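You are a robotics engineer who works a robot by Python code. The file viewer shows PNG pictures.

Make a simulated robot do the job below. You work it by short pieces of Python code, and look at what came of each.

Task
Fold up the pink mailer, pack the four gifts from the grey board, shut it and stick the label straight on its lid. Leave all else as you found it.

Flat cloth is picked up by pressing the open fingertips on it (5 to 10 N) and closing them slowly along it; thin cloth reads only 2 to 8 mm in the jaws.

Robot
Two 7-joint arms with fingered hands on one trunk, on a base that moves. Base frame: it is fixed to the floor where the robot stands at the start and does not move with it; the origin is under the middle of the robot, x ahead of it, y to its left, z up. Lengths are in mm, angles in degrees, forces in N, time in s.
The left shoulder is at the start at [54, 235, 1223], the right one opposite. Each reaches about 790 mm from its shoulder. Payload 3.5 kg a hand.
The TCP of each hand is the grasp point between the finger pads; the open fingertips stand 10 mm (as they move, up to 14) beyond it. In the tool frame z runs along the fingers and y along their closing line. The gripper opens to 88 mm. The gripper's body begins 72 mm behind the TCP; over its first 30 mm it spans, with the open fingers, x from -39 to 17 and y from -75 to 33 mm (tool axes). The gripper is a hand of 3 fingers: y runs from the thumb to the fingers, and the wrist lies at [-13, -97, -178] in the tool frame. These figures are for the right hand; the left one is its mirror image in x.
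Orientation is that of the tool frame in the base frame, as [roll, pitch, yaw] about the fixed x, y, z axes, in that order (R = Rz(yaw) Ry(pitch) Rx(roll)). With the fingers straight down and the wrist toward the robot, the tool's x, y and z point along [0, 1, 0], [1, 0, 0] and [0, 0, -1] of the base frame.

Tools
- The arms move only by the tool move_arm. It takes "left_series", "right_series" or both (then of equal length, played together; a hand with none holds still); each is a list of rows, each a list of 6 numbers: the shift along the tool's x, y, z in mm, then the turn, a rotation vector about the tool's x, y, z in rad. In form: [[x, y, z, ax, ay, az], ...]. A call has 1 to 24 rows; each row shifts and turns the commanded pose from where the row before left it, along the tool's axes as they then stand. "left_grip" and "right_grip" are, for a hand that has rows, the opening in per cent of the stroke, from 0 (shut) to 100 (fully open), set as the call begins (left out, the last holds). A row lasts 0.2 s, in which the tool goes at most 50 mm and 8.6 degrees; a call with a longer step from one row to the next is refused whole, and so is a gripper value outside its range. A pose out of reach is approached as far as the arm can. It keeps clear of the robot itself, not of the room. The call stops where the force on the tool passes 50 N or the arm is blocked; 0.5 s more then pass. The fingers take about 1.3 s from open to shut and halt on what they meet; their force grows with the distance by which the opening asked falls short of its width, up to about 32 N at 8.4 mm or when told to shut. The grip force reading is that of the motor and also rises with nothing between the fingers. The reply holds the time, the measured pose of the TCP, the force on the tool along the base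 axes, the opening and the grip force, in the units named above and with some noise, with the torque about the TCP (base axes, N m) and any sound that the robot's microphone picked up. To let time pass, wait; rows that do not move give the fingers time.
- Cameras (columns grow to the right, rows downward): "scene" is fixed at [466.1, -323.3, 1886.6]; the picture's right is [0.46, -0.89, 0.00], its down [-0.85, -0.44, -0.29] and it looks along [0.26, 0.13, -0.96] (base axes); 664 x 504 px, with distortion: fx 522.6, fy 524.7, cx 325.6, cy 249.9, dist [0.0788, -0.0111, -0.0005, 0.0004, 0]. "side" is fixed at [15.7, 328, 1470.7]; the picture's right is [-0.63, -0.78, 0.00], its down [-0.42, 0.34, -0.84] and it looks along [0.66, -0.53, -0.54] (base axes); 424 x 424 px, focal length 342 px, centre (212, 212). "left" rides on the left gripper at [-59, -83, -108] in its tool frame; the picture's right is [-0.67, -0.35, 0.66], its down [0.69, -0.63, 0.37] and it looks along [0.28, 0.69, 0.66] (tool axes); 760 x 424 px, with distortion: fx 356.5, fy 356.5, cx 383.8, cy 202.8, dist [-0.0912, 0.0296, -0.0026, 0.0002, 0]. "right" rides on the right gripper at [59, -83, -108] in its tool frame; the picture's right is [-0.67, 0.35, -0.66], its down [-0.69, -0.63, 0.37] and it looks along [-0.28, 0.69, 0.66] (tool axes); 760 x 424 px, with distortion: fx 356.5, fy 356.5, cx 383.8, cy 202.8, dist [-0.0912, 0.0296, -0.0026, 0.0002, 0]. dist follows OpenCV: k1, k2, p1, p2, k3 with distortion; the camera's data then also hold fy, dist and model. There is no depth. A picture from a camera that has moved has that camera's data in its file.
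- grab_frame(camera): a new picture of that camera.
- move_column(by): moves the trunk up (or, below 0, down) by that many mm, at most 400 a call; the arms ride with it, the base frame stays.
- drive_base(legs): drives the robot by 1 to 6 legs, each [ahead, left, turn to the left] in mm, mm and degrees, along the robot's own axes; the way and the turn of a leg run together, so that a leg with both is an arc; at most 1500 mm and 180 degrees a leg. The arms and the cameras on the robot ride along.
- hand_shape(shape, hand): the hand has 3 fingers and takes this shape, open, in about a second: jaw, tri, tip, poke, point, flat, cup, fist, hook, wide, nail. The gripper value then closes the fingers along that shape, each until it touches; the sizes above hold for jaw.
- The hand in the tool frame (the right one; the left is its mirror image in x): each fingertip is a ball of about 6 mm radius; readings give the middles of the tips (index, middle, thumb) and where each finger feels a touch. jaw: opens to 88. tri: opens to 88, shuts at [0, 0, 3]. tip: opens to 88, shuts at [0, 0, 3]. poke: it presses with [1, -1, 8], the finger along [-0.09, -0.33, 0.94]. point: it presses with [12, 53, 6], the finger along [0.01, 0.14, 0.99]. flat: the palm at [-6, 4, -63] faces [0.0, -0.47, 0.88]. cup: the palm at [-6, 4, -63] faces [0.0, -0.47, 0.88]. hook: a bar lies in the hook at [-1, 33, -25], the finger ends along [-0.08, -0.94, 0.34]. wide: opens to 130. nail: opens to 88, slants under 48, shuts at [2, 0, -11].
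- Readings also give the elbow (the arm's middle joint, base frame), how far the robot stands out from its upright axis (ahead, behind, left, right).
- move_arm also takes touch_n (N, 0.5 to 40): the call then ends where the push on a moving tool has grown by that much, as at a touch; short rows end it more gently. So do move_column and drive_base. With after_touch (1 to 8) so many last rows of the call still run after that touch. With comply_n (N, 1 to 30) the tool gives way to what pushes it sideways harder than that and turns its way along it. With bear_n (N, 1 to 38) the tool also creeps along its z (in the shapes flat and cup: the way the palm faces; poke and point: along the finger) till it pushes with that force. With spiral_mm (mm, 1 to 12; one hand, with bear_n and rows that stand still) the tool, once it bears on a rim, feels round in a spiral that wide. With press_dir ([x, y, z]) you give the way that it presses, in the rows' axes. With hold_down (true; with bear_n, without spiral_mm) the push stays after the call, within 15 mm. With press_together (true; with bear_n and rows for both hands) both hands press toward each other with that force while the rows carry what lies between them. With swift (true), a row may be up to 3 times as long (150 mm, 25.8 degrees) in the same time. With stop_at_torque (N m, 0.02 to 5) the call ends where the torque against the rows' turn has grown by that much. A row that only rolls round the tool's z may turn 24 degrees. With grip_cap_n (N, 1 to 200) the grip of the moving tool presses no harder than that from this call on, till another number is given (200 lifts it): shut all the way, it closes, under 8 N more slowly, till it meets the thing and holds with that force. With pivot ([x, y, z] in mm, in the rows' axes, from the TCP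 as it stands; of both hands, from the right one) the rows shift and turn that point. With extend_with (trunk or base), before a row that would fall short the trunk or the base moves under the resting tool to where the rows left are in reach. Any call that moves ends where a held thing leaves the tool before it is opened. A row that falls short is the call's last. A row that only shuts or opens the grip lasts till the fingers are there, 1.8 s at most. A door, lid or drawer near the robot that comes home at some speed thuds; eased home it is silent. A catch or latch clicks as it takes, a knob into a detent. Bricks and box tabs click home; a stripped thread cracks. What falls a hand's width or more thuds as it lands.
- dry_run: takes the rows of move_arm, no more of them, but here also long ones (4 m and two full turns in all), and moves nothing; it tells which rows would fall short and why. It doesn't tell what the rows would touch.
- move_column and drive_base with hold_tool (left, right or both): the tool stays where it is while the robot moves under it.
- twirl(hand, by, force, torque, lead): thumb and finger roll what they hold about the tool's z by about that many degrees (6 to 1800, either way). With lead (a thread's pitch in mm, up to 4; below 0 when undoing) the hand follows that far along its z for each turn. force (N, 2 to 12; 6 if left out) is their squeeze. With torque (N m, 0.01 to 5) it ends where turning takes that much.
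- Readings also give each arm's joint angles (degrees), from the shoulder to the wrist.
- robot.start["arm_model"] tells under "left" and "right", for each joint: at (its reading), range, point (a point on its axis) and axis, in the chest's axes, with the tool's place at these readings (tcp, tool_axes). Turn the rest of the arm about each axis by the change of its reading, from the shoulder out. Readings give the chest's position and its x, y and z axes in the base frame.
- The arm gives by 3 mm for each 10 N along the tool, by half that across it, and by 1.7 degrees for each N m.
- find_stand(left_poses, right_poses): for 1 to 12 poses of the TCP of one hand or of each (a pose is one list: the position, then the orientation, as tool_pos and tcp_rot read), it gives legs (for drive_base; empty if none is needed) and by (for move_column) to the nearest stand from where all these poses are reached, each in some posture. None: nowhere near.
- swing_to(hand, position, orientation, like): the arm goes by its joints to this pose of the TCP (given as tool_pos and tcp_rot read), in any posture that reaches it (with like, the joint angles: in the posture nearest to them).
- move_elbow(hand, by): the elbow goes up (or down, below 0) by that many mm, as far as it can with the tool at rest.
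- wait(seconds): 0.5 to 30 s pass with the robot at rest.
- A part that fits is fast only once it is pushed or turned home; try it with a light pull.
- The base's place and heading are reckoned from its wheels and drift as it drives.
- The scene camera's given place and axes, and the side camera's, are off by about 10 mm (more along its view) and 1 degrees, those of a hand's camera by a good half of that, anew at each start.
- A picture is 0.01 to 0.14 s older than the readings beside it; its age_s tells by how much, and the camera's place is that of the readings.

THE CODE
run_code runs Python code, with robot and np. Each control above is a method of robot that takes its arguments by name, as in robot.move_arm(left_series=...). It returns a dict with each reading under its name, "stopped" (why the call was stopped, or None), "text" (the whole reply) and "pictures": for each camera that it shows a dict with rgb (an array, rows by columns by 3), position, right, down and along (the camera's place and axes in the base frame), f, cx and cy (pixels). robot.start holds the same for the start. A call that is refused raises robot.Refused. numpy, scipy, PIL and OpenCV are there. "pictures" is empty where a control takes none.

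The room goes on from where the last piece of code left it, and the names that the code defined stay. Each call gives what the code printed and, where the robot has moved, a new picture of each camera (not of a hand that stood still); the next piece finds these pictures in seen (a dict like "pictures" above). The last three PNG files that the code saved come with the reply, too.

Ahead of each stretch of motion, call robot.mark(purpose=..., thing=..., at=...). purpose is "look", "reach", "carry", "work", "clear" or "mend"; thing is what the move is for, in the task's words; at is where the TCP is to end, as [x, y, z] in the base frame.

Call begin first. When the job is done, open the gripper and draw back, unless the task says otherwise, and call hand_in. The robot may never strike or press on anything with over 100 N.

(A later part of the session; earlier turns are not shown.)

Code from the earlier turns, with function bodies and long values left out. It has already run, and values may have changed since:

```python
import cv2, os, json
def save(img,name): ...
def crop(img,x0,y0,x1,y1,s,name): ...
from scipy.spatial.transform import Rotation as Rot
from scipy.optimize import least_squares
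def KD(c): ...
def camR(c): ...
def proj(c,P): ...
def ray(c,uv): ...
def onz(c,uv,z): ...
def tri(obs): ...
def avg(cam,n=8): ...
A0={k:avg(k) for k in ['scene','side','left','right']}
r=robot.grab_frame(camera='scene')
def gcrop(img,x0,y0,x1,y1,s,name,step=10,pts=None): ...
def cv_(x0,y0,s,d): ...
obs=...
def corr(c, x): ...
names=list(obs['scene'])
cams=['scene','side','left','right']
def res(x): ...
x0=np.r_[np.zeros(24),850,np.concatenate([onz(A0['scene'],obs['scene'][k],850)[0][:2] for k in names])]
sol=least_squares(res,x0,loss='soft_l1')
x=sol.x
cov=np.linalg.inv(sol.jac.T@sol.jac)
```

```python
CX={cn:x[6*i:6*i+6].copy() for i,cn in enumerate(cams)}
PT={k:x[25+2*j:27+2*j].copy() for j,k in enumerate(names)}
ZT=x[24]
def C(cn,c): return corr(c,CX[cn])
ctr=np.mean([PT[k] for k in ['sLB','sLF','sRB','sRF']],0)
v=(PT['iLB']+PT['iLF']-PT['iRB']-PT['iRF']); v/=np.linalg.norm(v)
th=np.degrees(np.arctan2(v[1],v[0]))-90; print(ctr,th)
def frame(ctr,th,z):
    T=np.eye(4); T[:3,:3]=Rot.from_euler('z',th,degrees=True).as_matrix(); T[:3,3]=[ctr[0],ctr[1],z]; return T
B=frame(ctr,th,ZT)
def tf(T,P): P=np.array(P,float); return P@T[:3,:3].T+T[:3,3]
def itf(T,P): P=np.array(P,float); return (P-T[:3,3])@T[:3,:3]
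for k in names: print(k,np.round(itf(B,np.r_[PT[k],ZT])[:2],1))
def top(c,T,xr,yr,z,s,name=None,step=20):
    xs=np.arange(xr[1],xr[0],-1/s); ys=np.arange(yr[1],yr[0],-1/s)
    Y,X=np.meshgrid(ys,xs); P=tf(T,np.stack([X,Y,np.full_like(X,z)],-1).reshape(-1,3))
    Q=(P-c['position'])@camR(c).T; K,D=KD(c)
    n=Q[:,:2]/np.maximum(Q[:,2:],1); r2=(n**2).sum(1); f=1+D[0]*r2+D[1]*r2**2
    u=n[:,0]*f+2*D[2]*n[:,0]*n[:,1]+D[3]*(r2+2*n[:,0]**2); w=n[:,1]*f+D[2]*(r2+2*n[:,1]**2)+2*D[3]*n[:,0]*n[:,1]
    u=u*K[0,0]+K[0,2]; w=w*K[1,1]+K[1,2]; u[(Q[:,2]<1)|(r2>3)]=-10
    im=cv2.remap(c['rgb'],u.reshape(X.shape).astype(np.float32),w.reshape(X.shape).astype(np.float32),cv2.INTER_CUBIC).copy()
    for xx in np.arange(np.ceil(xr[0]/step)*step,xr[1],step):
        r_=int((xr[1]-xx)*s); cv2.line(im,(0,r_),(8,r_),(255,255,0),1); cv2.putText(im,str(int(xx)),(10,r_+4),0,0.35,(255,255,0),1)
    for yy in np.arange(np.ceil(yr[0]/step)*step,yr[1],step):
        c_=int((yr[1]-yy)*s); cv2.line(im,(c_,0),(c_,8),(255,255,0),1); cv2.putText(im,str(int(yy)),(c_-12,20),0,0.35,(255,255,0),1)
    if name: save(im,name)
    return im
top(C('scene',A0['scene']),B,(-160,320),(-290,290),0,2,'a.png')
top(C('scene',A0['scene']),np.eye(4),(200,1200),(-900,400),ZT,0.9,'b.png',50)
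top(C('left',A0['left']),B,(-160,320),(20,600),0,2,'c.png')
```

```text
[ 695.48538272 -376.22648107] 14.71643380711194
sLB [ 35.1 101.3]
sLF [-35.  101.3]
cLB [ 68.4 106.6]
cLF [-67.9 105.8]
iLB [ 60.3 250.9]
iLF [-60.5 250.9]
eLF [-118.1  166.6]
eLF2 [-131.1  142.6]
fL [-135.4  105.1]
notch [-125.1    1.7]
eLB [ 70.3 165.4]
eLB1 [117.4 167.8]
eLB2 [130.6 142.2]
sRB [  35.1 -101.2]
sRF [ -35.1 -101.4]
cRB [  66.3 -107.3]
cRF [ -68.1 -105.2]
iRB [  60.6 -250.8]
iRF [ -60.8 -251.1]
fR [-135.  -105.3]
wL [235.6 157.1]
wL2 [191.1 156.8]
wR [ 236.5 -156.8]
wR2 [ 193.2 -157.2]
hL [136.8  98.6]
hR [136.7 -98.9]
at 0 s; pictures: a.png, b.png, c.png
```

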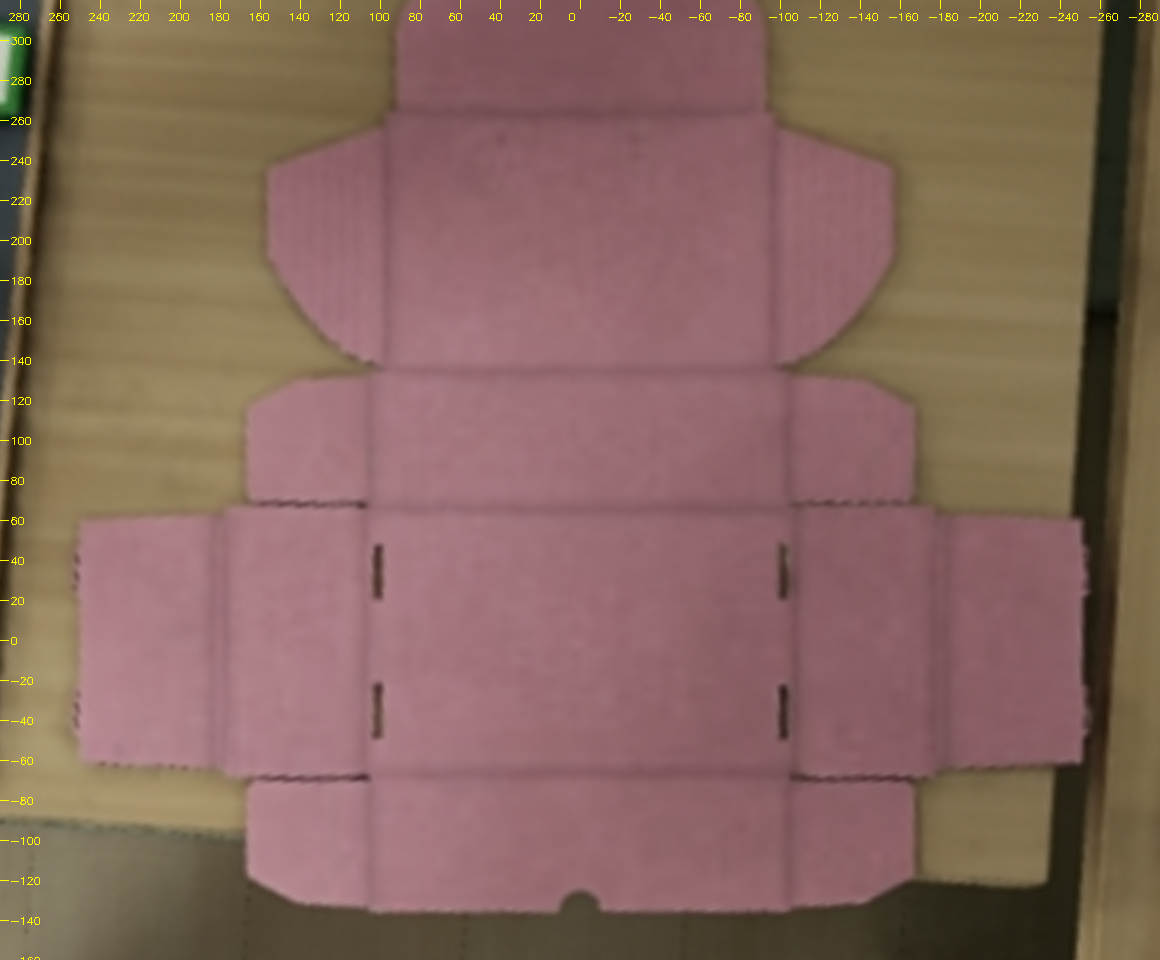

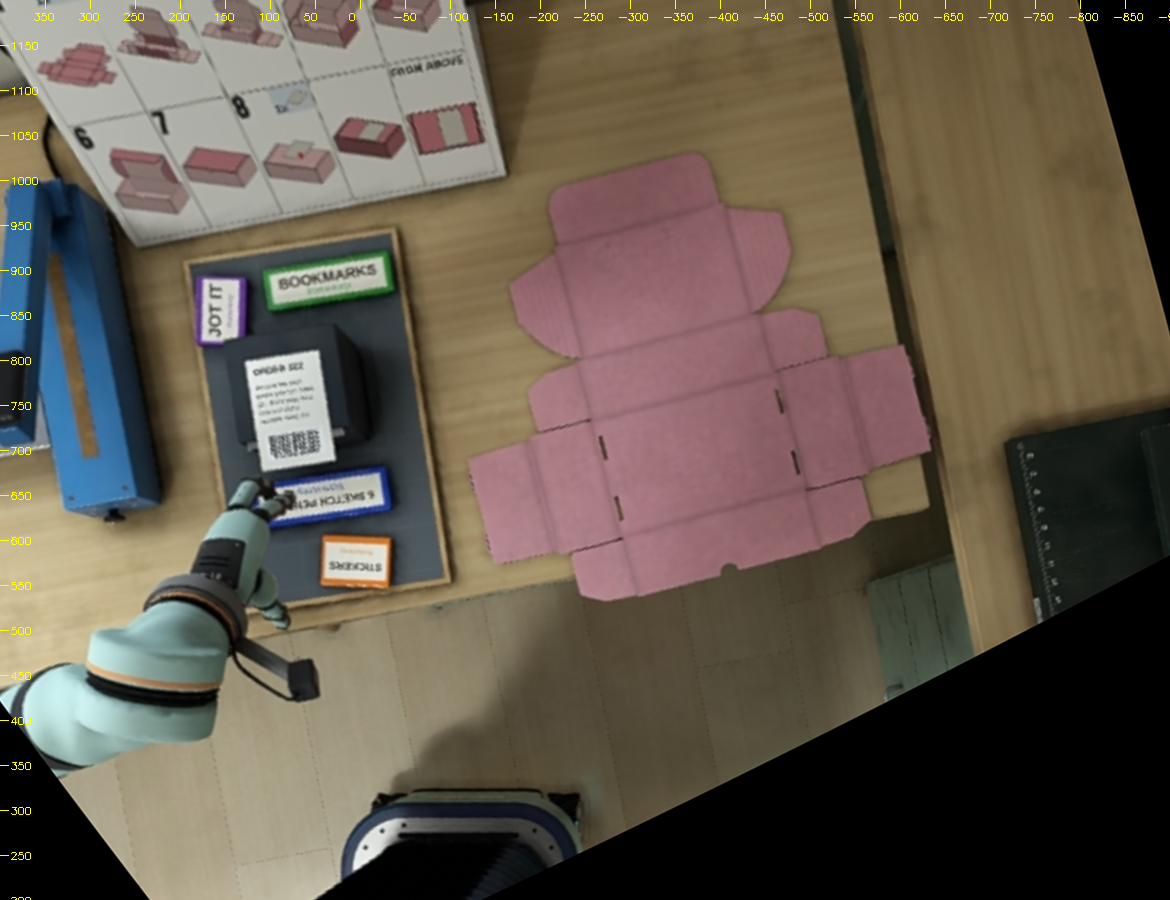

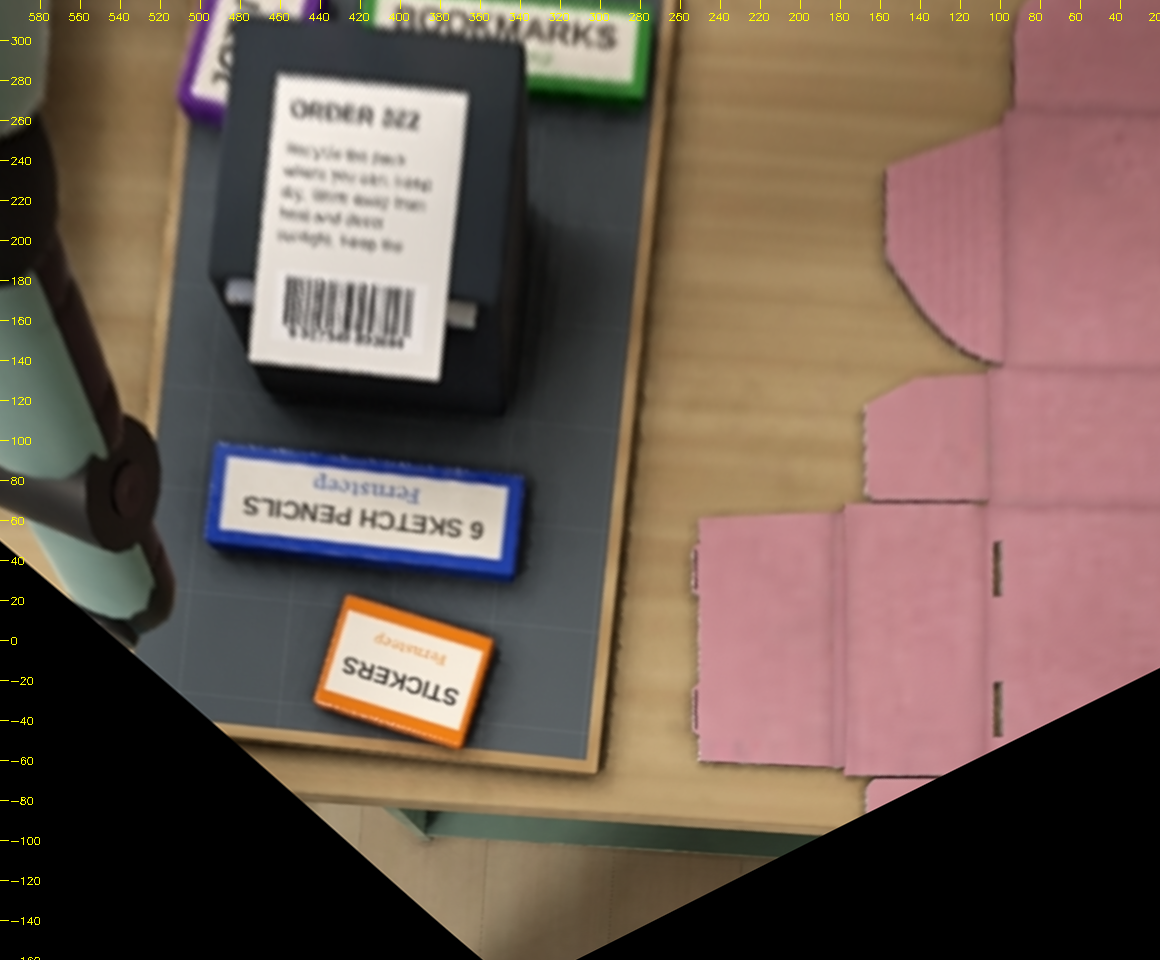

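```python
gcrop(A0['side']['rgb'],230,20,424,360,3,'a.png',20)
gcrop(A0['scene']['rgb'],400,100,664,504,3,'b.png',20)
gcrop(A0['right']['rgb'],250,0,760,424,2,'c.png',20)
```

```text
at 0 s; pictures: a.png, b.png, c.png
```

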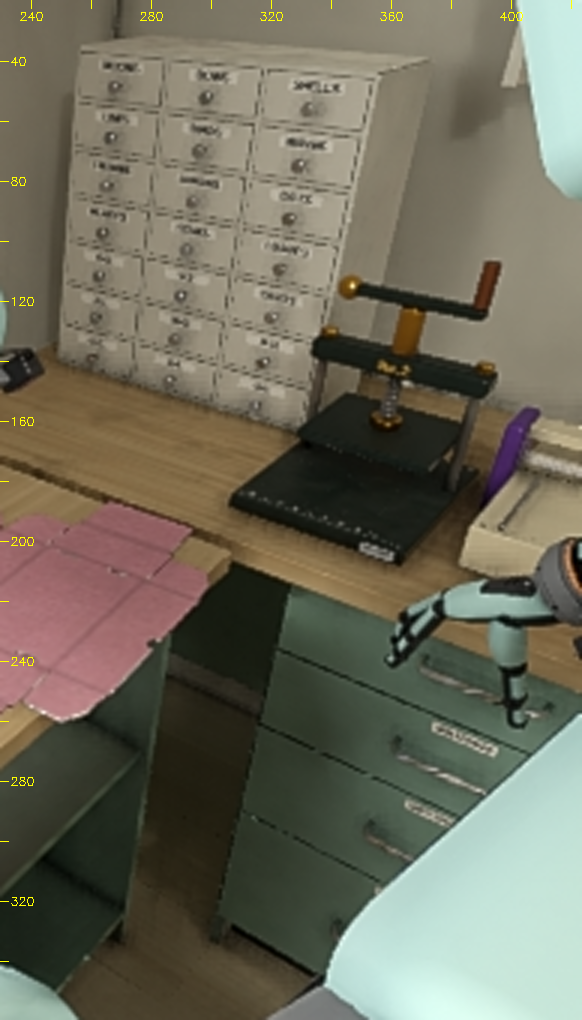

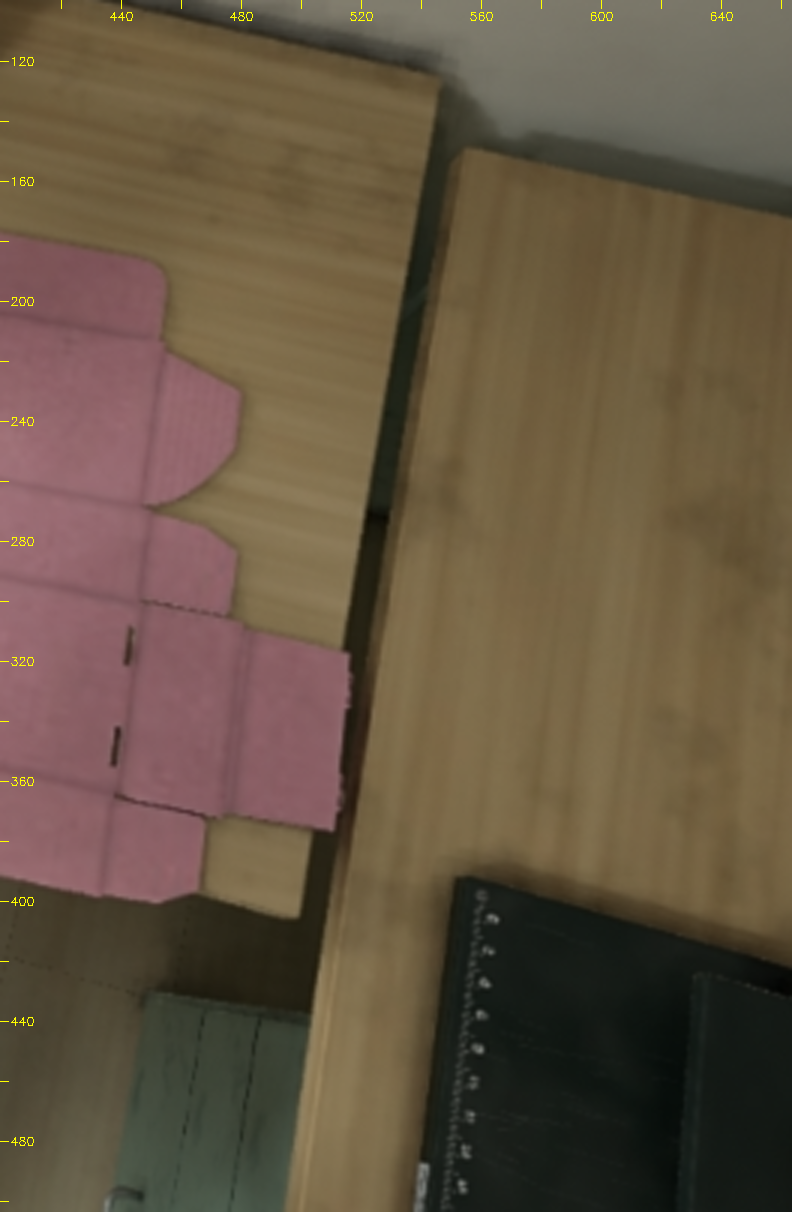

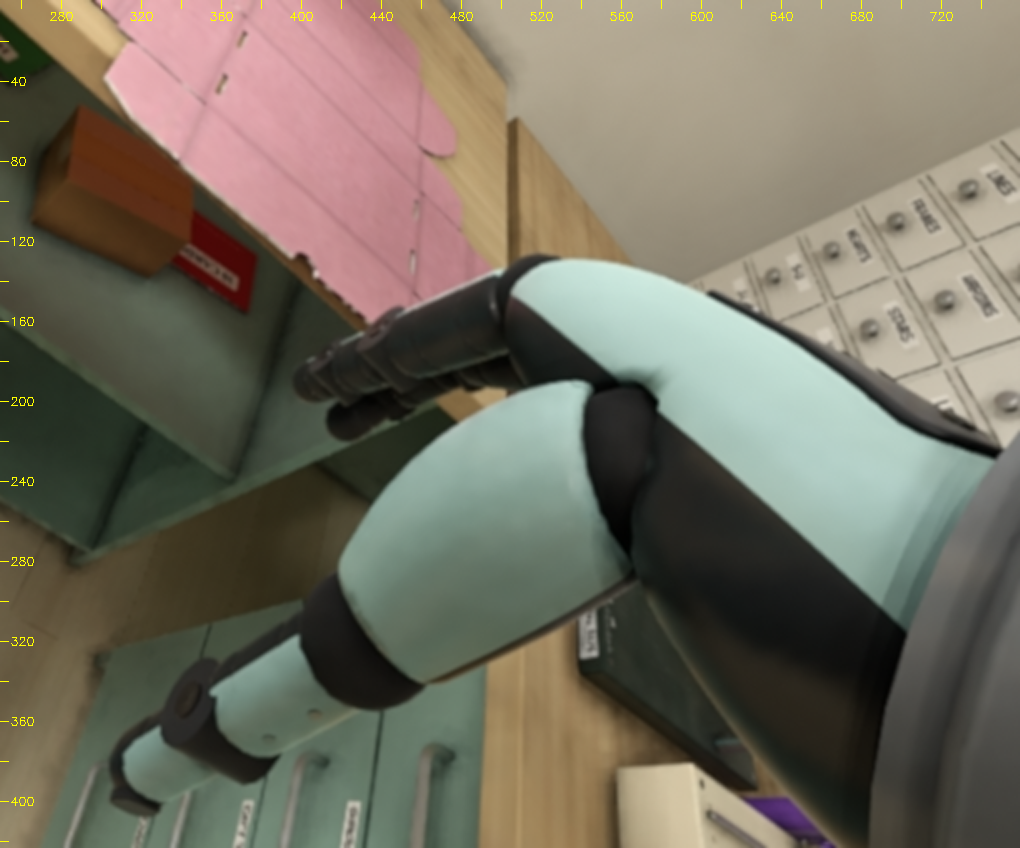

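```python
S={k:C(k,A0[k]) for k in A0}
print('table2 back corner',tri([(S['scene'],(554,149)),(S['right'],(508,58))]))
print('table1 back corner',tri([(S['scene'],(546,124)),(S['right'],(502,42))]))
print('press corner',tri([(S['scene'],(551.5,392)),(S['side'],(307,184))]))
print('press corner2',tri([(S['right'],(539,334)),(S['side'],(362,205))]))
print('drawer foot',tri([(S['scene'],(448,430)),(S['side'],(302,333)),(S['right'],(300,329))]))
print('table corner',tri([(S['scene'],(499.5,405.8)),(S['side'],(306.3,203.3))]))
print('table2 edge',onz(S['scene'],[(496,500),(520,380),(554,149)],ZT))
print('table1 edge',onz(S['scene'],[(499.5,405.8),(466,397),(303,351),(262,340),(145,308)],ZT))
print('press post',onz(S['side'],[(333,163),(380,181)],830))
print('handle', tri([(S['scene'],(437,497)),(S['right'],(300,384))]))
# arm model
AM=robot.start['arm_model']
def fk(hand,q,full=False):
    m=AM[hand]; R=np.eye(3); t=np.zeros(3); pts=[];axs=[]
    for i in range(7):
        p=np.array(m['point'][i]); a=np.array(m['axis'][i]); a=a/np.linalg.norm(a)
        pts.append(R@p+t); axs.append(R@a)
        Ri=Rot.from_rotvec(a*np.radians(q[i]-m['at'][i])).as_matrix()
        t=t+R@(p-Ri@p); R=R@Ri
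    P=R@np.array(m['tcp'])+t; RR=R@np.array(m['tool_axes']).T
    return (P,RR,np.array(pts),np.array(axs)) if full else (P,RR)
st=robot.start
for h in ['left','right']:
    P,RR,pts,axs=fk(h,st[h+'_joint angles'],True)
    Rc=np.array(st['chest axes']).T; pc=np.array(st['chest position'])
    print(h,Rc@P+pc,np.round(pts@Rc.T+pc))
    print(np.round((pts-P)@RR))
```

```text
table2 back corner (array([1225.57852473, -547.60367203,  795.99833788]), [array([0.4, 0.2]), array([-0.3, -0.3])])
table1 back corner (array([1279.80771601, -510.16849309,  794.27246872]), [array([0.6, 0.3]), array([-0.4, -0.4])])
press corner (array([ 701.21276054, -706.27453404,  831.12362589]), [array([0.2, 0.8]), array([-0.4, -0.1])])
press corner2 (array([ 495.8602082 , -766.71466404,  806.04413768]), [array([3.6, 0.7]), array([-0.7,  1.2])])
drawer foot (array([ 6.04661385e+02, -7.38382966e+02,  5.11986880e-01]), [array([0.7, 2.2]), array([-1.5, -0.9]), array([-1.1,  0.4])])
table corner (array([ 638.78260804, -634.05654979,  800.17402738]), [array([-0.1, -0.4]), array([0.2, 0. ])])
table2 edge [[ 477.47700874 -683.63610206  804.55997103]
 [ 702.10941497 -652.5993329   804.55997103]
 [1219.81810524 -544.8740932   804.55997103]]
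table1 edge [[ 637.45230855 -633.26464165  804.55997103]
 [ 623.25640129 -568.77532835  804.55997103]
 [ 558.46059446 -237.44718719  804.55997103]
 [ 541.02353218 -151.46723981  804.55997103]
 [ 492.76082069   98.07802489  804.55997103]]
press post [[ 752.0445891  -953.69647585  830.        ]
 [ 536.00208596 -957.9836515   830.        ]]
handle (array([ 411.25713884, -724.73382904,  224.40658644]), [array([0.5, 0.9]), array([-0.4, -1. ])])
left [ 551.1428553   -27.91202825 1106.1037495 ] [[  32.  173. 1208.]
 [  53.  235. 1223.]
 [ 141.  240. 1202.]
 [ 350.  226. 1168.]
 [ 402.  152. 1200.]
 [ 454.  -15. 1284.]
 [ 487.  -15. 1240.]]
[[ 201. -519. -102.]
 [ 263. -498. -117.]
 [ 268. -410.  -96.]
 [ 254. -201.  -62.]
 [ 180. -149.  -94.]
 [  13.  -97. -178.]
 [  13.  -64. -134.]]
right [ 256.87604209 -390.30281611  956.91980664] [[  32. -173. 1208.]
 [  15. -237. 1221.]
 [ -19. -320. 1232.]
 [ -75. -525. 1247.]
 [   9. -503. 1205.]
 [ 160. -403. 1135.]
 [ 193. -403. 1091.]]
[[ 218. -224. -251.]
 [ 154. -242. -264.]
 [  71. -276. -276.]
 [-134. -332. -290.]
 [-112. -248. -249.]
 [ -13.  -97. -178.]
 [ -13.  -64. -134.]]
at 0 s; pictures: none, as the robot has not moved
```

```python
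def pose(r,h):
    T=np.eye(4); T[:3,:3]=Rot.from_euler('xyz',r[h+'_tcp_rot'],degrees=True).as_matrix(); T[:3,3]=r[h+'_tool_pos']; return T
TR=pose(st,'right'); TL=pose(st,'left')
gcrop(A0['side']['rgb'],345,185,424,275,10,'a.png',10,proj(S['side'],tf(TR,st['right_fingertips'])))
gcrop(A0['scene']['rgb'],90,215,210,355,7,'b.png',10,proj(S['scene'],tf(TL,st['left_fingertips'])))
gcrop(A0['right']['rgb'],280,150,480,424,4,'c.png',10,proj(S['right'],tf(TR,st['right_fingertips'])))
# side view of right hand rectified to tool plane x=0
Tp=np.eye(4); Tp[:3,0]=-TR[:3,2]; Tp[:3,1]=TR[:3,1]; Tp[:3,2]=np.cross(Tp[:3,0],Tp[:3,1]); Tp[:3,3]=TR[:3,3]
im1=top(S['side'],Tp,(-20,160),(-120,90),0,3,None,10)
im2=top(S['right'],Tp,(-20,160),(-120,90),0,3,None,10)
save(np.hstack([im1,im2]),'a.png')
```

```text
at 0 s; pictures: b.png, c.png, a.png
```

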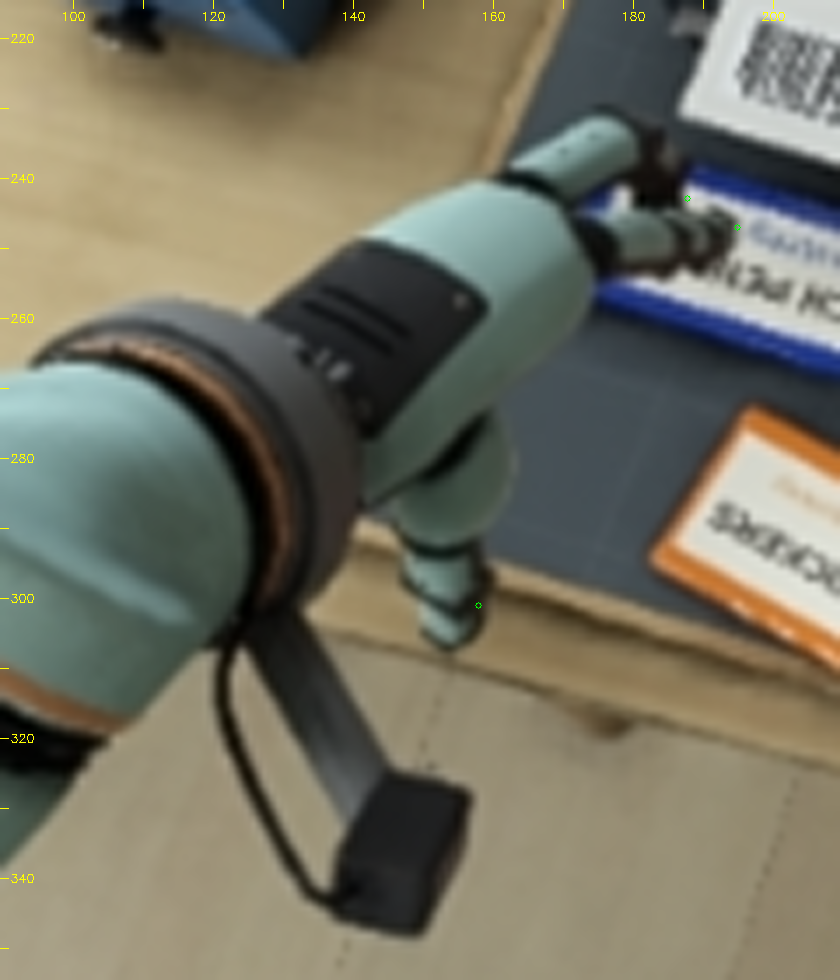

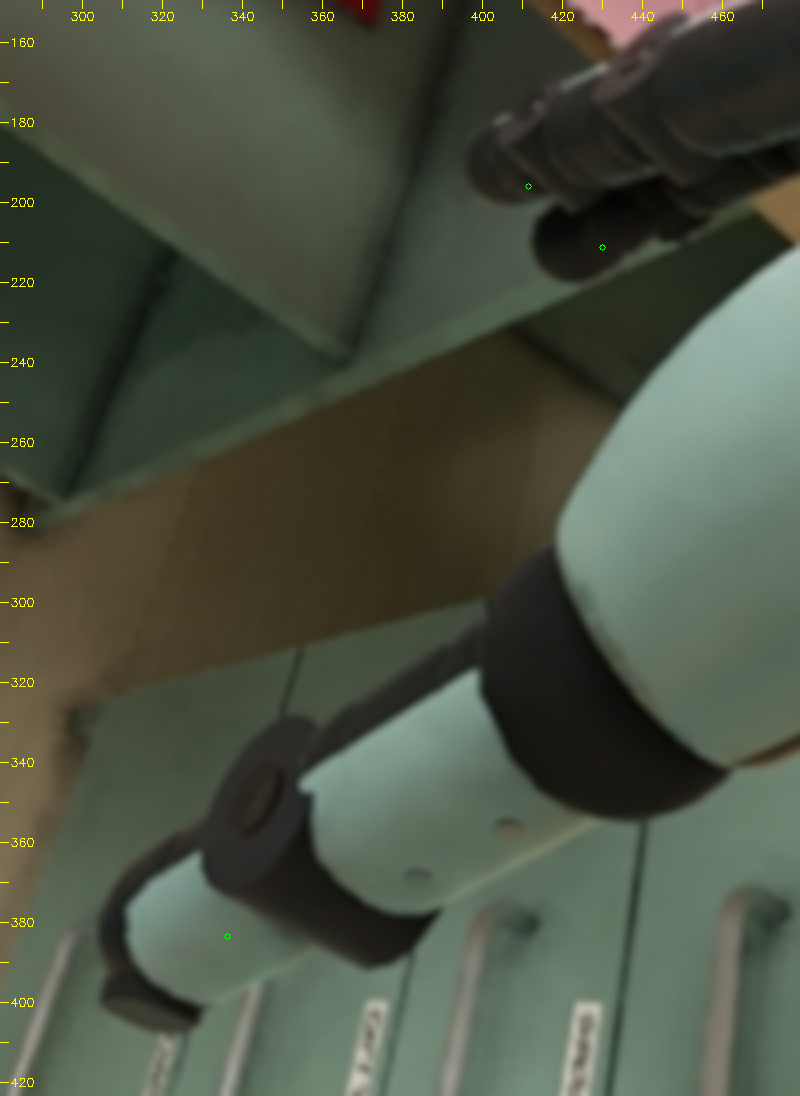

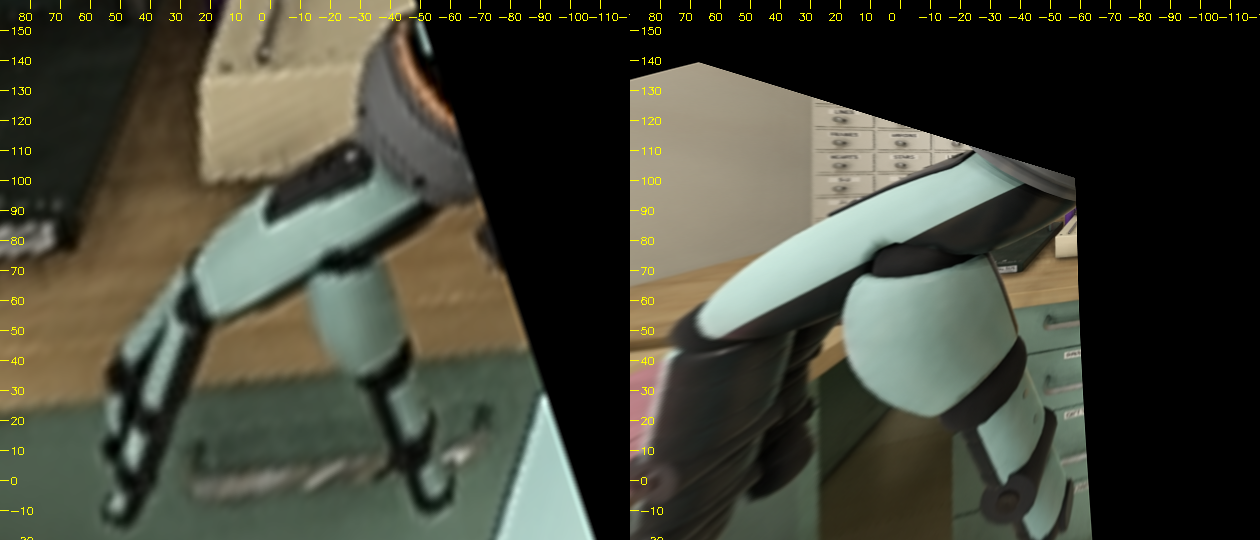

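```python
ZT=801.0
B=frame(ctr+np.array([0.7,-0.2]),th,ZT)
R0=np.array([[0,1,0],[1,0,0],[0,0,-1.]]).T
def ori(yaw=0,pitch=0,roll=0):
    # in box frame. pitch>0: fingers point forward (tool +y side); roll about the horizontal forward axis
    return Rot.from_euler('z',yaw,degrees=True).as_matrix()@Rot.from_euler('x',roll,degrees=True).as_matrix()@Rot.from_euler('y',-pitch,degrees=True).as_matrix()@R0
def mk(p,R,off=(0,0,0),F=None):
    F=B if F is None else F
    T=np.eye(4); T[:3,:3]=R; T[:3,3]=np.array(p,float)-R@np.array(off,float); return F@T
def p6(T): return list(np.round(T[:3,3],1))+list(np.round(Rot.from_matrix(T[:3,:3]).as_euler('xyz',degrees=True),2))
def ik(hand,T,chest,q0,w=0.02):
    Tl=np.linalg.inv(chest)@T; rg=np.array(AM[hand]['range'])
    def f(q):
        P,R=fk(hand,q); return np.r_[P-Tl[:3,3],200*Rot.from_matrix(R@Tl[:3,:3].T).as_rotvec(),w*(q-q0)]
    s=least_squares(f,np.clip(q0,rg[:,0]+1.1,rg[:,1]-1.1),bounds=(rg[:,0]+1,rg[:,1]-1)); return s.x,np.linalg.norm(s.fun[:6])
def chestT(r):
    T=np.eye(4); T[:3,:3]=np.array(r['chest axes']).T; T[:3,3]=r['chest position']; return T
TH=(0,-50,1)
LP=[mk((-124,70,-10),ori(-30,45),TH),mk((-40,70,47),ori(-30,15),TH),mk((0,30,0),ori(-70)),mk((0,255,5),ori(-90,20),TH),mk((220,160,5),ori(-80,20),TH),mk((100,170,5),ori(-90,20),TH),mk((0,100,30),ori(-90))]
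RP=[mk((30,-30,0),ori(70)),mk((0,-255,5),ori(90,20),TH),mk((220,-160,5),ori(80,20),TH),mk((100,-170,5),ori(90,20),TH),mk((0,-100,30),ori(90)),mk((100,-100,200),ori(60,30))]
r=robot.find_stand(left_poses=[p6(T) for T in LP],right_poses=[p6(T) for T in RP]); print(r)
for bx,by,hd,dz in [(230,-400,10,-80),(260,-400,10,-120),(230,-420,12,0)]:
    ch=frame((bx,by),hd,dz)@chestT(st)
    print(bx,by,hd,dz)
    for h,PP,q0 in [('left',LP,np.array([40,50,-30,100,60,-60,60.])),('right',RP,np.array([40,50,-30,100,60,-60,60.]))]:
        for T in PP:
            q,e=ik(h,T,ch,q0); print(h,np.round(q),round(e,1),np.round(tf(ch,fk(h,q,True)[2][3])))
```

```text
{'stopped': None, 'text': 'legs: None\nby: None', 'legs': None, 'by': None, 'pictures': {}}
230 -400 10 -80
left [ 13.  27. -62. 123. -33. -59.  83.] 0.0 [265. -39. 853.]
left [ 42.  24. -49. 115.  37. -90.  73.] 0.0 [417. -47. 918.]
left [ 52.  26. -54.  92.  75. -71.  18.] 0.0 [456. -44. 960.]
left [ 27.  35. -15.  94. 117. -91. -35.] 0.0 [337.  20. 909.]
left [ 74.  15. -30.  11. 124. -71. -72.] 29.1 [ 526. -117. 1051.]
left [ 48.  19. -15.  61. 109. -92. -44.] 0.0 [449. -61. 942.]
left [ 49.  33. -42.  94.  99. -85.  -9.] 0.0 [436.  -8. 963.]
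right [ 46.  34. -39.  87.  94. -79. -12.] 0.0 [ 548. -711.  956.]
right [  36.   37.   -5.   66.  136. -121.  -44.] 0.0 [ 515. -754.  942.]
right [ 74.  23. -56.  11. 154. -77. -79.] 60.6 [ 612. -600. 1056.]
right [  60.   21.    1.   29.  114. -117.  -58.] 0.1 [ 592. -636. 1003.]
right [  43.   39.  -29.   88.  115. -101.  -28.] 0.0 [ 539. -743.  963.]
right [ 47.  37.  -9.  86. 112. -81. -17.] 0.0 [ 555. -732.  977.]
260 -400 10 -120
left [ 11.  27. -63. 133. -28. -66.  77.] 0.0 [282. -38. 811.]
left [  44.   25.  -48.  124.   45. -103.   80.] 0.0 [454. -43. 886.]
left [ 54.  31. -54. 104.  77. -76.  28.] 0.0 [487. -23. 937.]
left [ 24.  41. -14. 105. 120. -90. -28.] 0.0 [349.  44. 882.]
left [ 74.  14.  -0.  14.  98. -85. -62.] 0.6 [ 558. -109. 1020.]
left [ 44.  26. -19.  77. 113. -91. -33.] 0.0 [459. -29. 899.]
left [ 50.  39. -43. 105. 102. -86.   0.] 0.0 [462.  17. 943.]
right [ 47.  40. -41.  99.  96. -80.  -1.] 0.0 [ 582. -733.  934.]
right [  31.   43.   -6.   81.  141. -118.  -37.] 0.0 [ 525. -786.  906.]
right [ 76.  23. -40.  11. 141. -88. -71.] 32.6 [ 646. -601. 1032.]
right [  50.   27.   -8.   57.  127. -116.  -41.] 0.0 [ 597. -680.  929.]
right [  43.   45.  -30.   99.  119. -100.  -19.] 0.0 [ 568. -767.  941.]
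right [ 47.  42. -10.  96. 113. -80.  -7.] 0.0 [ 584. -753.  952.]
230 -420 12 0
left [ 20.  31. -73. 108. -48. -57. 108.] 0.0 [279. -37. 948.]
left [ 35.  23. -52. 105.  25. -72.  64.] 0.0 [373. -63. 973.]
left [ 47.  22. -56.  80.  71. -60.   3.] 0.0 [ 427.  -75. 1011.]
left [ 26.  27. -14.  78. 114. -93. -51.] 0.0 [330. -31. 968.]
left [ 69.  14. -60.  11. 152. -58. -85.] 58.4 [ 504. -134. 1096.]
left [ 52.  12.  -8.  36. 104. -91. -65.] 0.1 [ 459. -111. 1030.]
left [ 43.  27. -42.  83.  94. -79. -24.] 0.0 [ 407.  -45. 1009.]
right [ 41.  29. -41.  77.  87. -69. -22.] 0.0 [ 539. -702. 1006.]
right [  33.   31.   -2.   56.  126. -117.  -58.] 0.0 [ 516. -740.  998.]
right [ 68.  21. -62.  11. 157. -67. -88.] 76.1 [ 606. -608. 1101.]
right [  62.   18.    7.   11.  100. -103.  -80.] 10.8 [ 602. -627. 1088.]
right [ 37.  34. -30.  80. 106. -93. -38.] 0.0 [ 529. -737. 1010.]
right [ 39.  33. -10.  84. 107. -74. -27.] 0.0 [ 538. -737. 1019.]
at 0 s; pictures: scene, side
```

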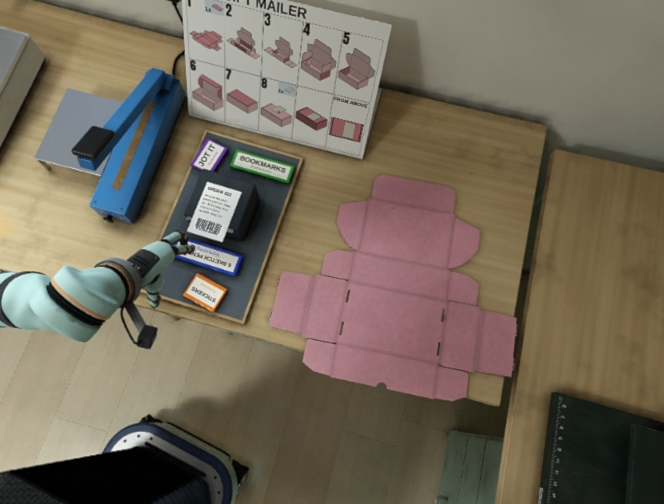

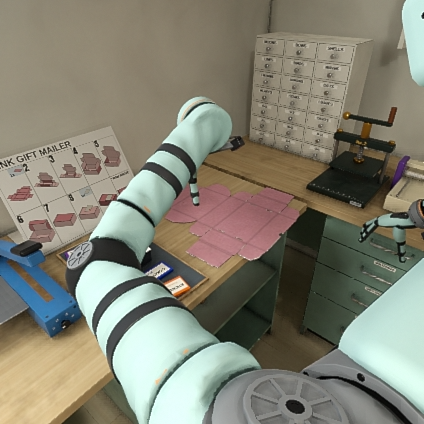

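```python
from scipy.spatial.transform import Slerp
inv=np.linalg.inv
LAST=dict(st); CMD={}
def interp(Ta,Tb,s,off=(0,0,0)):
    off=np.array(off,float)
    rv=Rot.from_matrix(Ta[:3,:3].T@Tb[:3,:3]).as_rotvec(); T=np.eye(4)
    T[:3,:3]=Ta[:3,:3]@Rot.from_rotvec(rv*s).as_matrix()
    T[:3,3]=tf(Ta,off)*(1-s)+tf(Tb,off)*s-T[:3,:3]@off; return T
def dist2(Ta,Tb): return np.linalg.norm(Ta[:3,3]-Tb[:3,3]),np.degrees(Rot.from_matrix(Ta[:3,:3].T@Tb[:3,:3]).magnitude())
def path(T0,way,mm=40,deg=7.5,off=(0,0,0),n=None):
    # way: poses or (pose,mm per row); every waypoint is hit exactly
    out=[];Ta=T0
    for w in way:
        Tb,m=(w if isinstance(w,tuple) else (w,mm))
        d,a=dist2(Ta,Tb); k=max(1,int(np.ceil(max(d/m,a/deg)-1e-6)))
        out+=[interp(Ta,Tb,(i+1)/k,off) for i in range(k)]; Ta=Tb
    return out
def stretch(T0,pp,n):
    if len(pp)>=n: return pp
    al=[T0]+pp; o=[]
    for i in range(1,n+1):
        s=i*len(pp)/n; j=min(int(s),len(pp)-1); o.append(interp(al[j],al[j+1],s-j))
    return o
def rows(T0,pp):
    o=[];Ta=T0
    for Tb in pp:
        D=inv(Ta)@Tb; o.append([float(v) for v in np.r_[D[:3,3],Rot.from_matrix(D[:3,:3]).as_rotvec()]]); Ta=Tb
    return o
def cur(h): return pose(LAST,h)
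def show(r,hs=('left','right')):
    print('t',r['t'],'stopped',r['stopped'])
    for h in hs:
        T=inv(B)@pose(r,h)
        print(h,'tcpB',np.round(T[:3,3],1),'F',np.round(B[:3,:3].T@np.array(r[h+'_contact_force']),1),'w',r[h+'_gripper_width'],'ff',r[h+'_finger_force'],'tipsB',np.round(tf(T,r[h+'_fingertips']),1).tolist(),'q',np.round(r[h+'_joint angles']).tolist(),'elb',np.round(r[h+'_elbow']).tolist())
    for l in r['text'].split('\n'):
        if not any(l.startswith(k) for k in ['t:','left_tool','left_tcp','left_contact','left_moment','left_gripper','left_finger_f','left_shape','left_fingertips','left_joint','left_elbow','right_tool','right_tcp','right_contact','right_moment','right_gripper','right_finger_f','right_shape','right_fingertips','right_joint','right_elbow','trunk travel','robot x','stands out','chest']): print('  >',l)
def upd(r,quiet=False,hs=('left','right')):
    global LAST
    LAST=r
    if not quiet: show(r,hs)
    return r
def go(L=None,R=None,lg=None,rg=None,L0=None,R0_=None,dry=False,quiet=False,**kw):
    a={}
    n=max(len(L or []),len(R or []))
    if L: T0=cur('left') if L0 is None else L0; L=stretch(T0,L,n); a['left_series']=rows(T0,L)
    if R: T0=cur('right') if R0_ is None else R0_; R=stretch(T0,R,n); a['right_series']=rows(T0,R)
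    if dry:
        r=robot.dry_run(**a); print(r['text']); return r
    if lg is not None: a['left_grip']=lg
    if rg is not None: a['right_grip']=rg
    r=robot.move_arm(**a,**kw)
    return upd(r,quiet,[h for h,p in (('left',L),('right',R)) if p])
# capsule model of the hand (right; left mirrored), by fingertip readings
def caps(hand,tips):
    s=1 if hand=='right' else -1; t=np.array(tips,float)*[s,1,1]; o=[]
    for tip,kn in ((t[0],np.array([10,26,-60.])),(t[1],np.array([-13,28,-60.]))):
        d=tip-kn; Ln=np.linalg.norm(d); nrm=np.array([0,d[2],-d[1]])/Ln
        mid=(tip+kn)/2+nrm*np.sqrt(max(36.5**2-(Ln/2)**2,9))*0.8
        o+=[(tip,mid,6.5),(mid,kn,8.5)]
    mcp=np.array([0,-36+(t[2][1]+50)*0.25,-42.]); o+=[(t[2],mcp,7.5),(mcp,np.array([-3,-24,-72.]),13)]
    for xx in (8,-12): o.append((np.array([xx,24,-63.]),np.array([xx-3,-40,-100.]),12))
    o+=[(np.array([-13,-58,-126.]),np.array([-13,-97,-178.]),42),(np.array([15,-70,-120.]),np.array([59,-83,-108.]),10),(np.array([62,-90,-115.]),np.array([62,-90,-115.]),27)]
    return [(a*[s,1,1],b*[s,1,1],r) for a,b,r in o]
def balls(hand,T,tips):
    P=[];Rr=[];I=[]
    for i,(a,b,r) in enumerate(caps(hand,tips)):
        k=max(2,int(np.linalg.norm(a-b)/5))
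        P+=list(np.linspace(a,b,k)); Rr+=[r]*k; I+=[i]*k
    return tf(T,np.array(P)),np.array(Rr),np.array(I)
CN=['idxD','idxP','midD','midP','thD','thP','palm1','palm2','wrist','camarm','cam']
def tipsJ(hand,g):
    s=1 if hand=='right' else -1; y=6.5+43.3*g/100
    return np.array([[5*s,y,3],[-9*s,y,3],[0,-y,2]])
def hh(TL,TR,gl=100,gr=100):
    a,ra,ia=balls('left',TL,tipsJ('left',gl) if np.isscalar(gl) else gl); b,rb,ib=balls('right',TR,tipsJ('right',gr) if np.isscalar(gr) else gr)
    D=np.linalg.norm(a[:,None]-b[None],axis=2)-ra[:,None]-rb[None]; i,j=np.unravel_index(D.argmin(),D.shape); return round(D.min()),CN[ia[i]],CN[ib[j]]
base_goal=frame((275,-410),10,0); base_now=frame((1.3,3.6),-0.2,0)
M=base_now@inv(base_goal)
Lpre=M@mk((-165,80,110),ori(-30,40),TH); Rpre=M@mk((35,-45,150),ori(75))
print(p6(Lpre),p6(Rpre))
pl=path(cur('left'),[Lpre],30,6); pr=path(cur('right'),[Rpre],30,6)
n=max(len(pl),len(pr)); print(len(pl),len(pr))
print([hh(a,b,100,30) for a,b in zip(stretch(cur('left'),pl,n),stretch(cur('right'),pr,n))])
go(pl,pr,dry=True)
```

```text
[np.float64(285.0), np.float64(12.6), np.float64(943.9), np.float64(140.0), np.float64(0.0), np.float64(64.52)] [np.float64(460.2), np.float64(-80.0), np.float64(951.0), np.float64(180.0), np.float64(0.0), np.float64(169.52)]
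11 14
[(317, 'cam', 'cam'), (284, 'cam', 'cam'), (253, 'cam', 'palm1'), (223, 'cam', 'cam'), (197, 'cam', 'cam'), (175, 'cam', 'cam'), (158, 'cam', 'cam'), (150, 'cam', 'cam'), (130, 'idxD', 'idxP'), (106, 'idxD', 'idxP'), (92, 'idxD', 'idxP'), (92, 'idxD', 'idxP'), (106, 'idxD', 'idxP'), (127, 'midD', 'idxP')]
right hand would fall short: row 10, 11, 12, 13, 14 (row 10: joint 1, 2 at its end (1 is at the shoulder); short by 10.0 mm and 2.0 degrees; another posture of the arm reaches the last pose; with extend_with the robot looks for a place from which the rows are in reach)
left fingertips at the last pose, as now bent (base frame): [[318.0, -7.0, 974.0], [325.0, 5.0, 974.0], [251.0, 31.0, 911.0]]
right fingertips at the last pose, as now bent (base frame): [[462.0, -30.0, 950.0], [476.0, -32.0, 949.0], [449.0, -128.0, 951.0]]
at 0 s; pictures: scene, side
```

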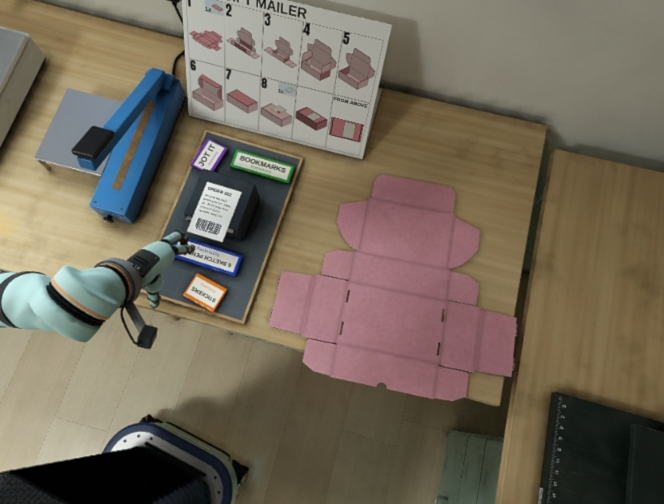

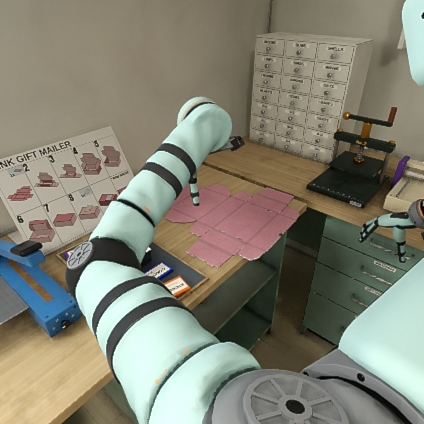

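```python
def mark(p,t,T): robot.mark(purpose=p,thing=t,at=[float(v) for v in (T[:3,3] if np.ndim(T)==2 else T)])
qR,e=ik('right',Rpre,chestT(st),np.array([40,45,-40,90,90,-70,-10.])); print(np.round(qR),e)
mark('reach','pink mailer',Lpre)
go(L=path(cur('left'),[Lpre],35,7))
mark('reach','pink mailer',Rpre)
pp=[float(v) for v in p6(Rpre)]
upd(robot.swing_to(hand='right',position=pp[:3],orientation=pp[3:],like=[float(v) for v in qR]))
```

```text
[ 52.  43. -44. 100. 103. -81.  -3.] 0.003796208305415573
t 3.1 stopped None
left tcpB [-296.9  482.7  143.7] F [-0.6  0.6  0.2] w 87.8 ff 0.0 tipsB [[-270.2, 453.6, 173.7], [-260.3, 463.1, 173.6], [-324.8, 507.5, 110.8]] q [46.0, 36.0, -101.0, 143.0, -7.0, -115.0, 124.0] elb [239.0, 367.0, 1024.0]
  > left joints allow a turn about the tool's z of: [10.0, -10.0]
t 7.0 stopped None
left tcpB [-298.2  482.3  144.7] F [-0.5 -0.5 -0.4] w 87.8 ff 0.0 tipsB [[-271.5, 453.2, 174.6], [-261.6, 462.7, 174.6], [-326.2, 507.1, 111.9]] q [47.0, 36.0, -101.0, 143.0, -6.0, -116.0, 125.0] elb [245.0, 367.0, 1020.0]
right tcpB [-153.2  347.3  149.9] F [-0.   1.6  0. ] w 87.5 ff 0.0 tipsB [[-137.3, 393.8, 146.7], [-123.8, 389.9, 147.2], [-174.1, 302.6, 148.8]] q [52.0, 44.0, -44.0, 102.0, 103.0, -80.0, -2.0] elb [272.0, -398.0, 1083.0]
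at 7 s; pictures: scene, right, left, side
```

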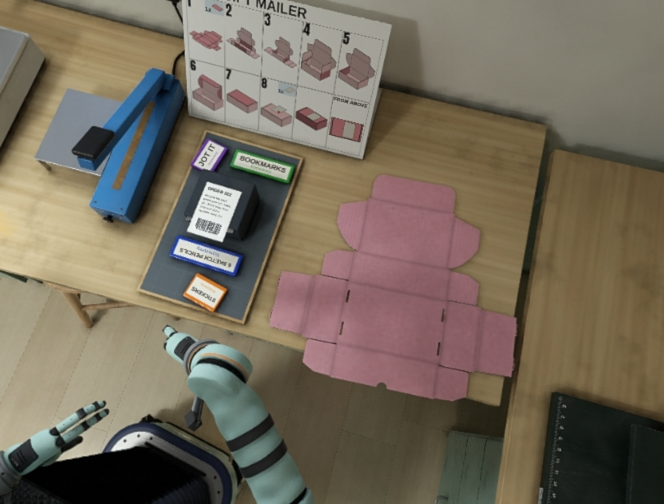

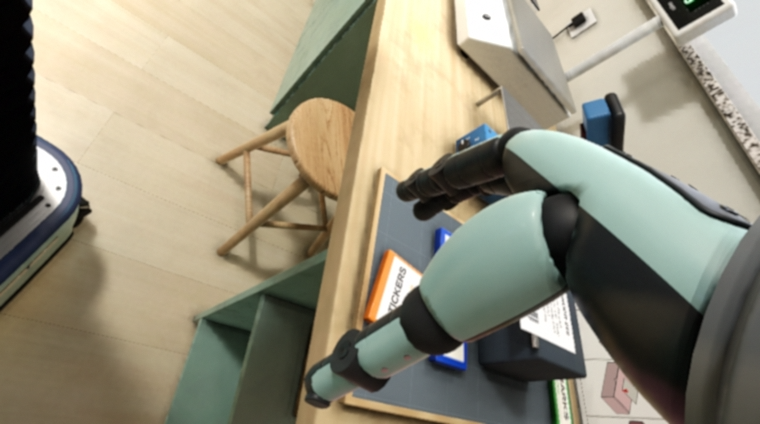

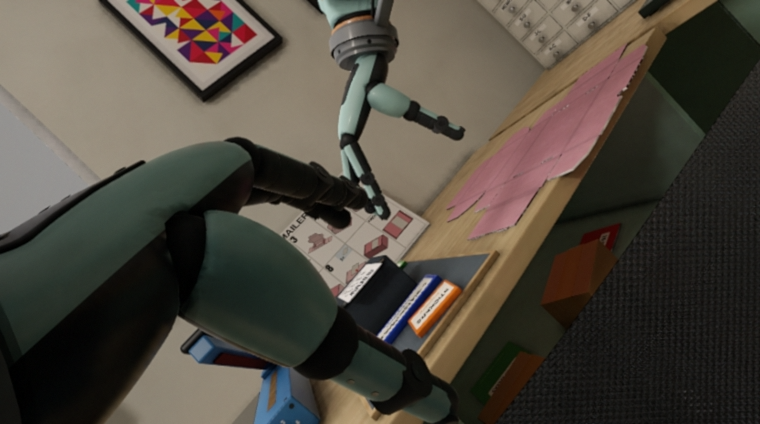

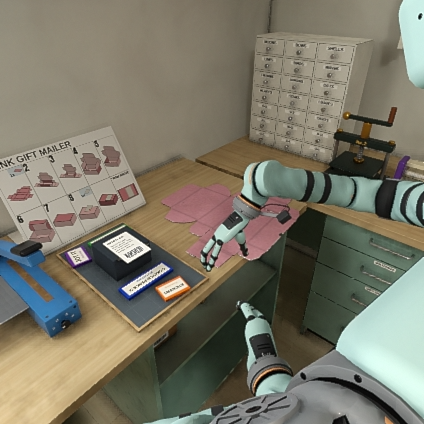

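```python
A1={k:avg(k) for k in ['scene','side','left','right']}; R1=dict(LAST)
gcrop(A1['left']['rgb'],430,20,680,250,4,'a.png',10)
TR=cur('right')
gcrop(A1['left']['rgb'],300,0,490,230,5,'b.png',10,proj(C('left',A1['left']),tf(TR,LAST['right_fingertips'])))
gcrop(A1['side']['rgb'],50,210,270,340,5,'c.png',10,np.r_[proj(C('side',A1['side']),tf(TR,LAST['right_fingertips'])),proj(C('side',A1['side']),tf(cur('left'),LAST['left_fingertips']))])
print(LAST['stands out'],LAST['chest position'])
```

```text
[508.0, 230.0, 438.0, 471.0] [-4.5, -0.6, 1208.3]
at 7 s; pictures: a.png, b.png, c.png
```

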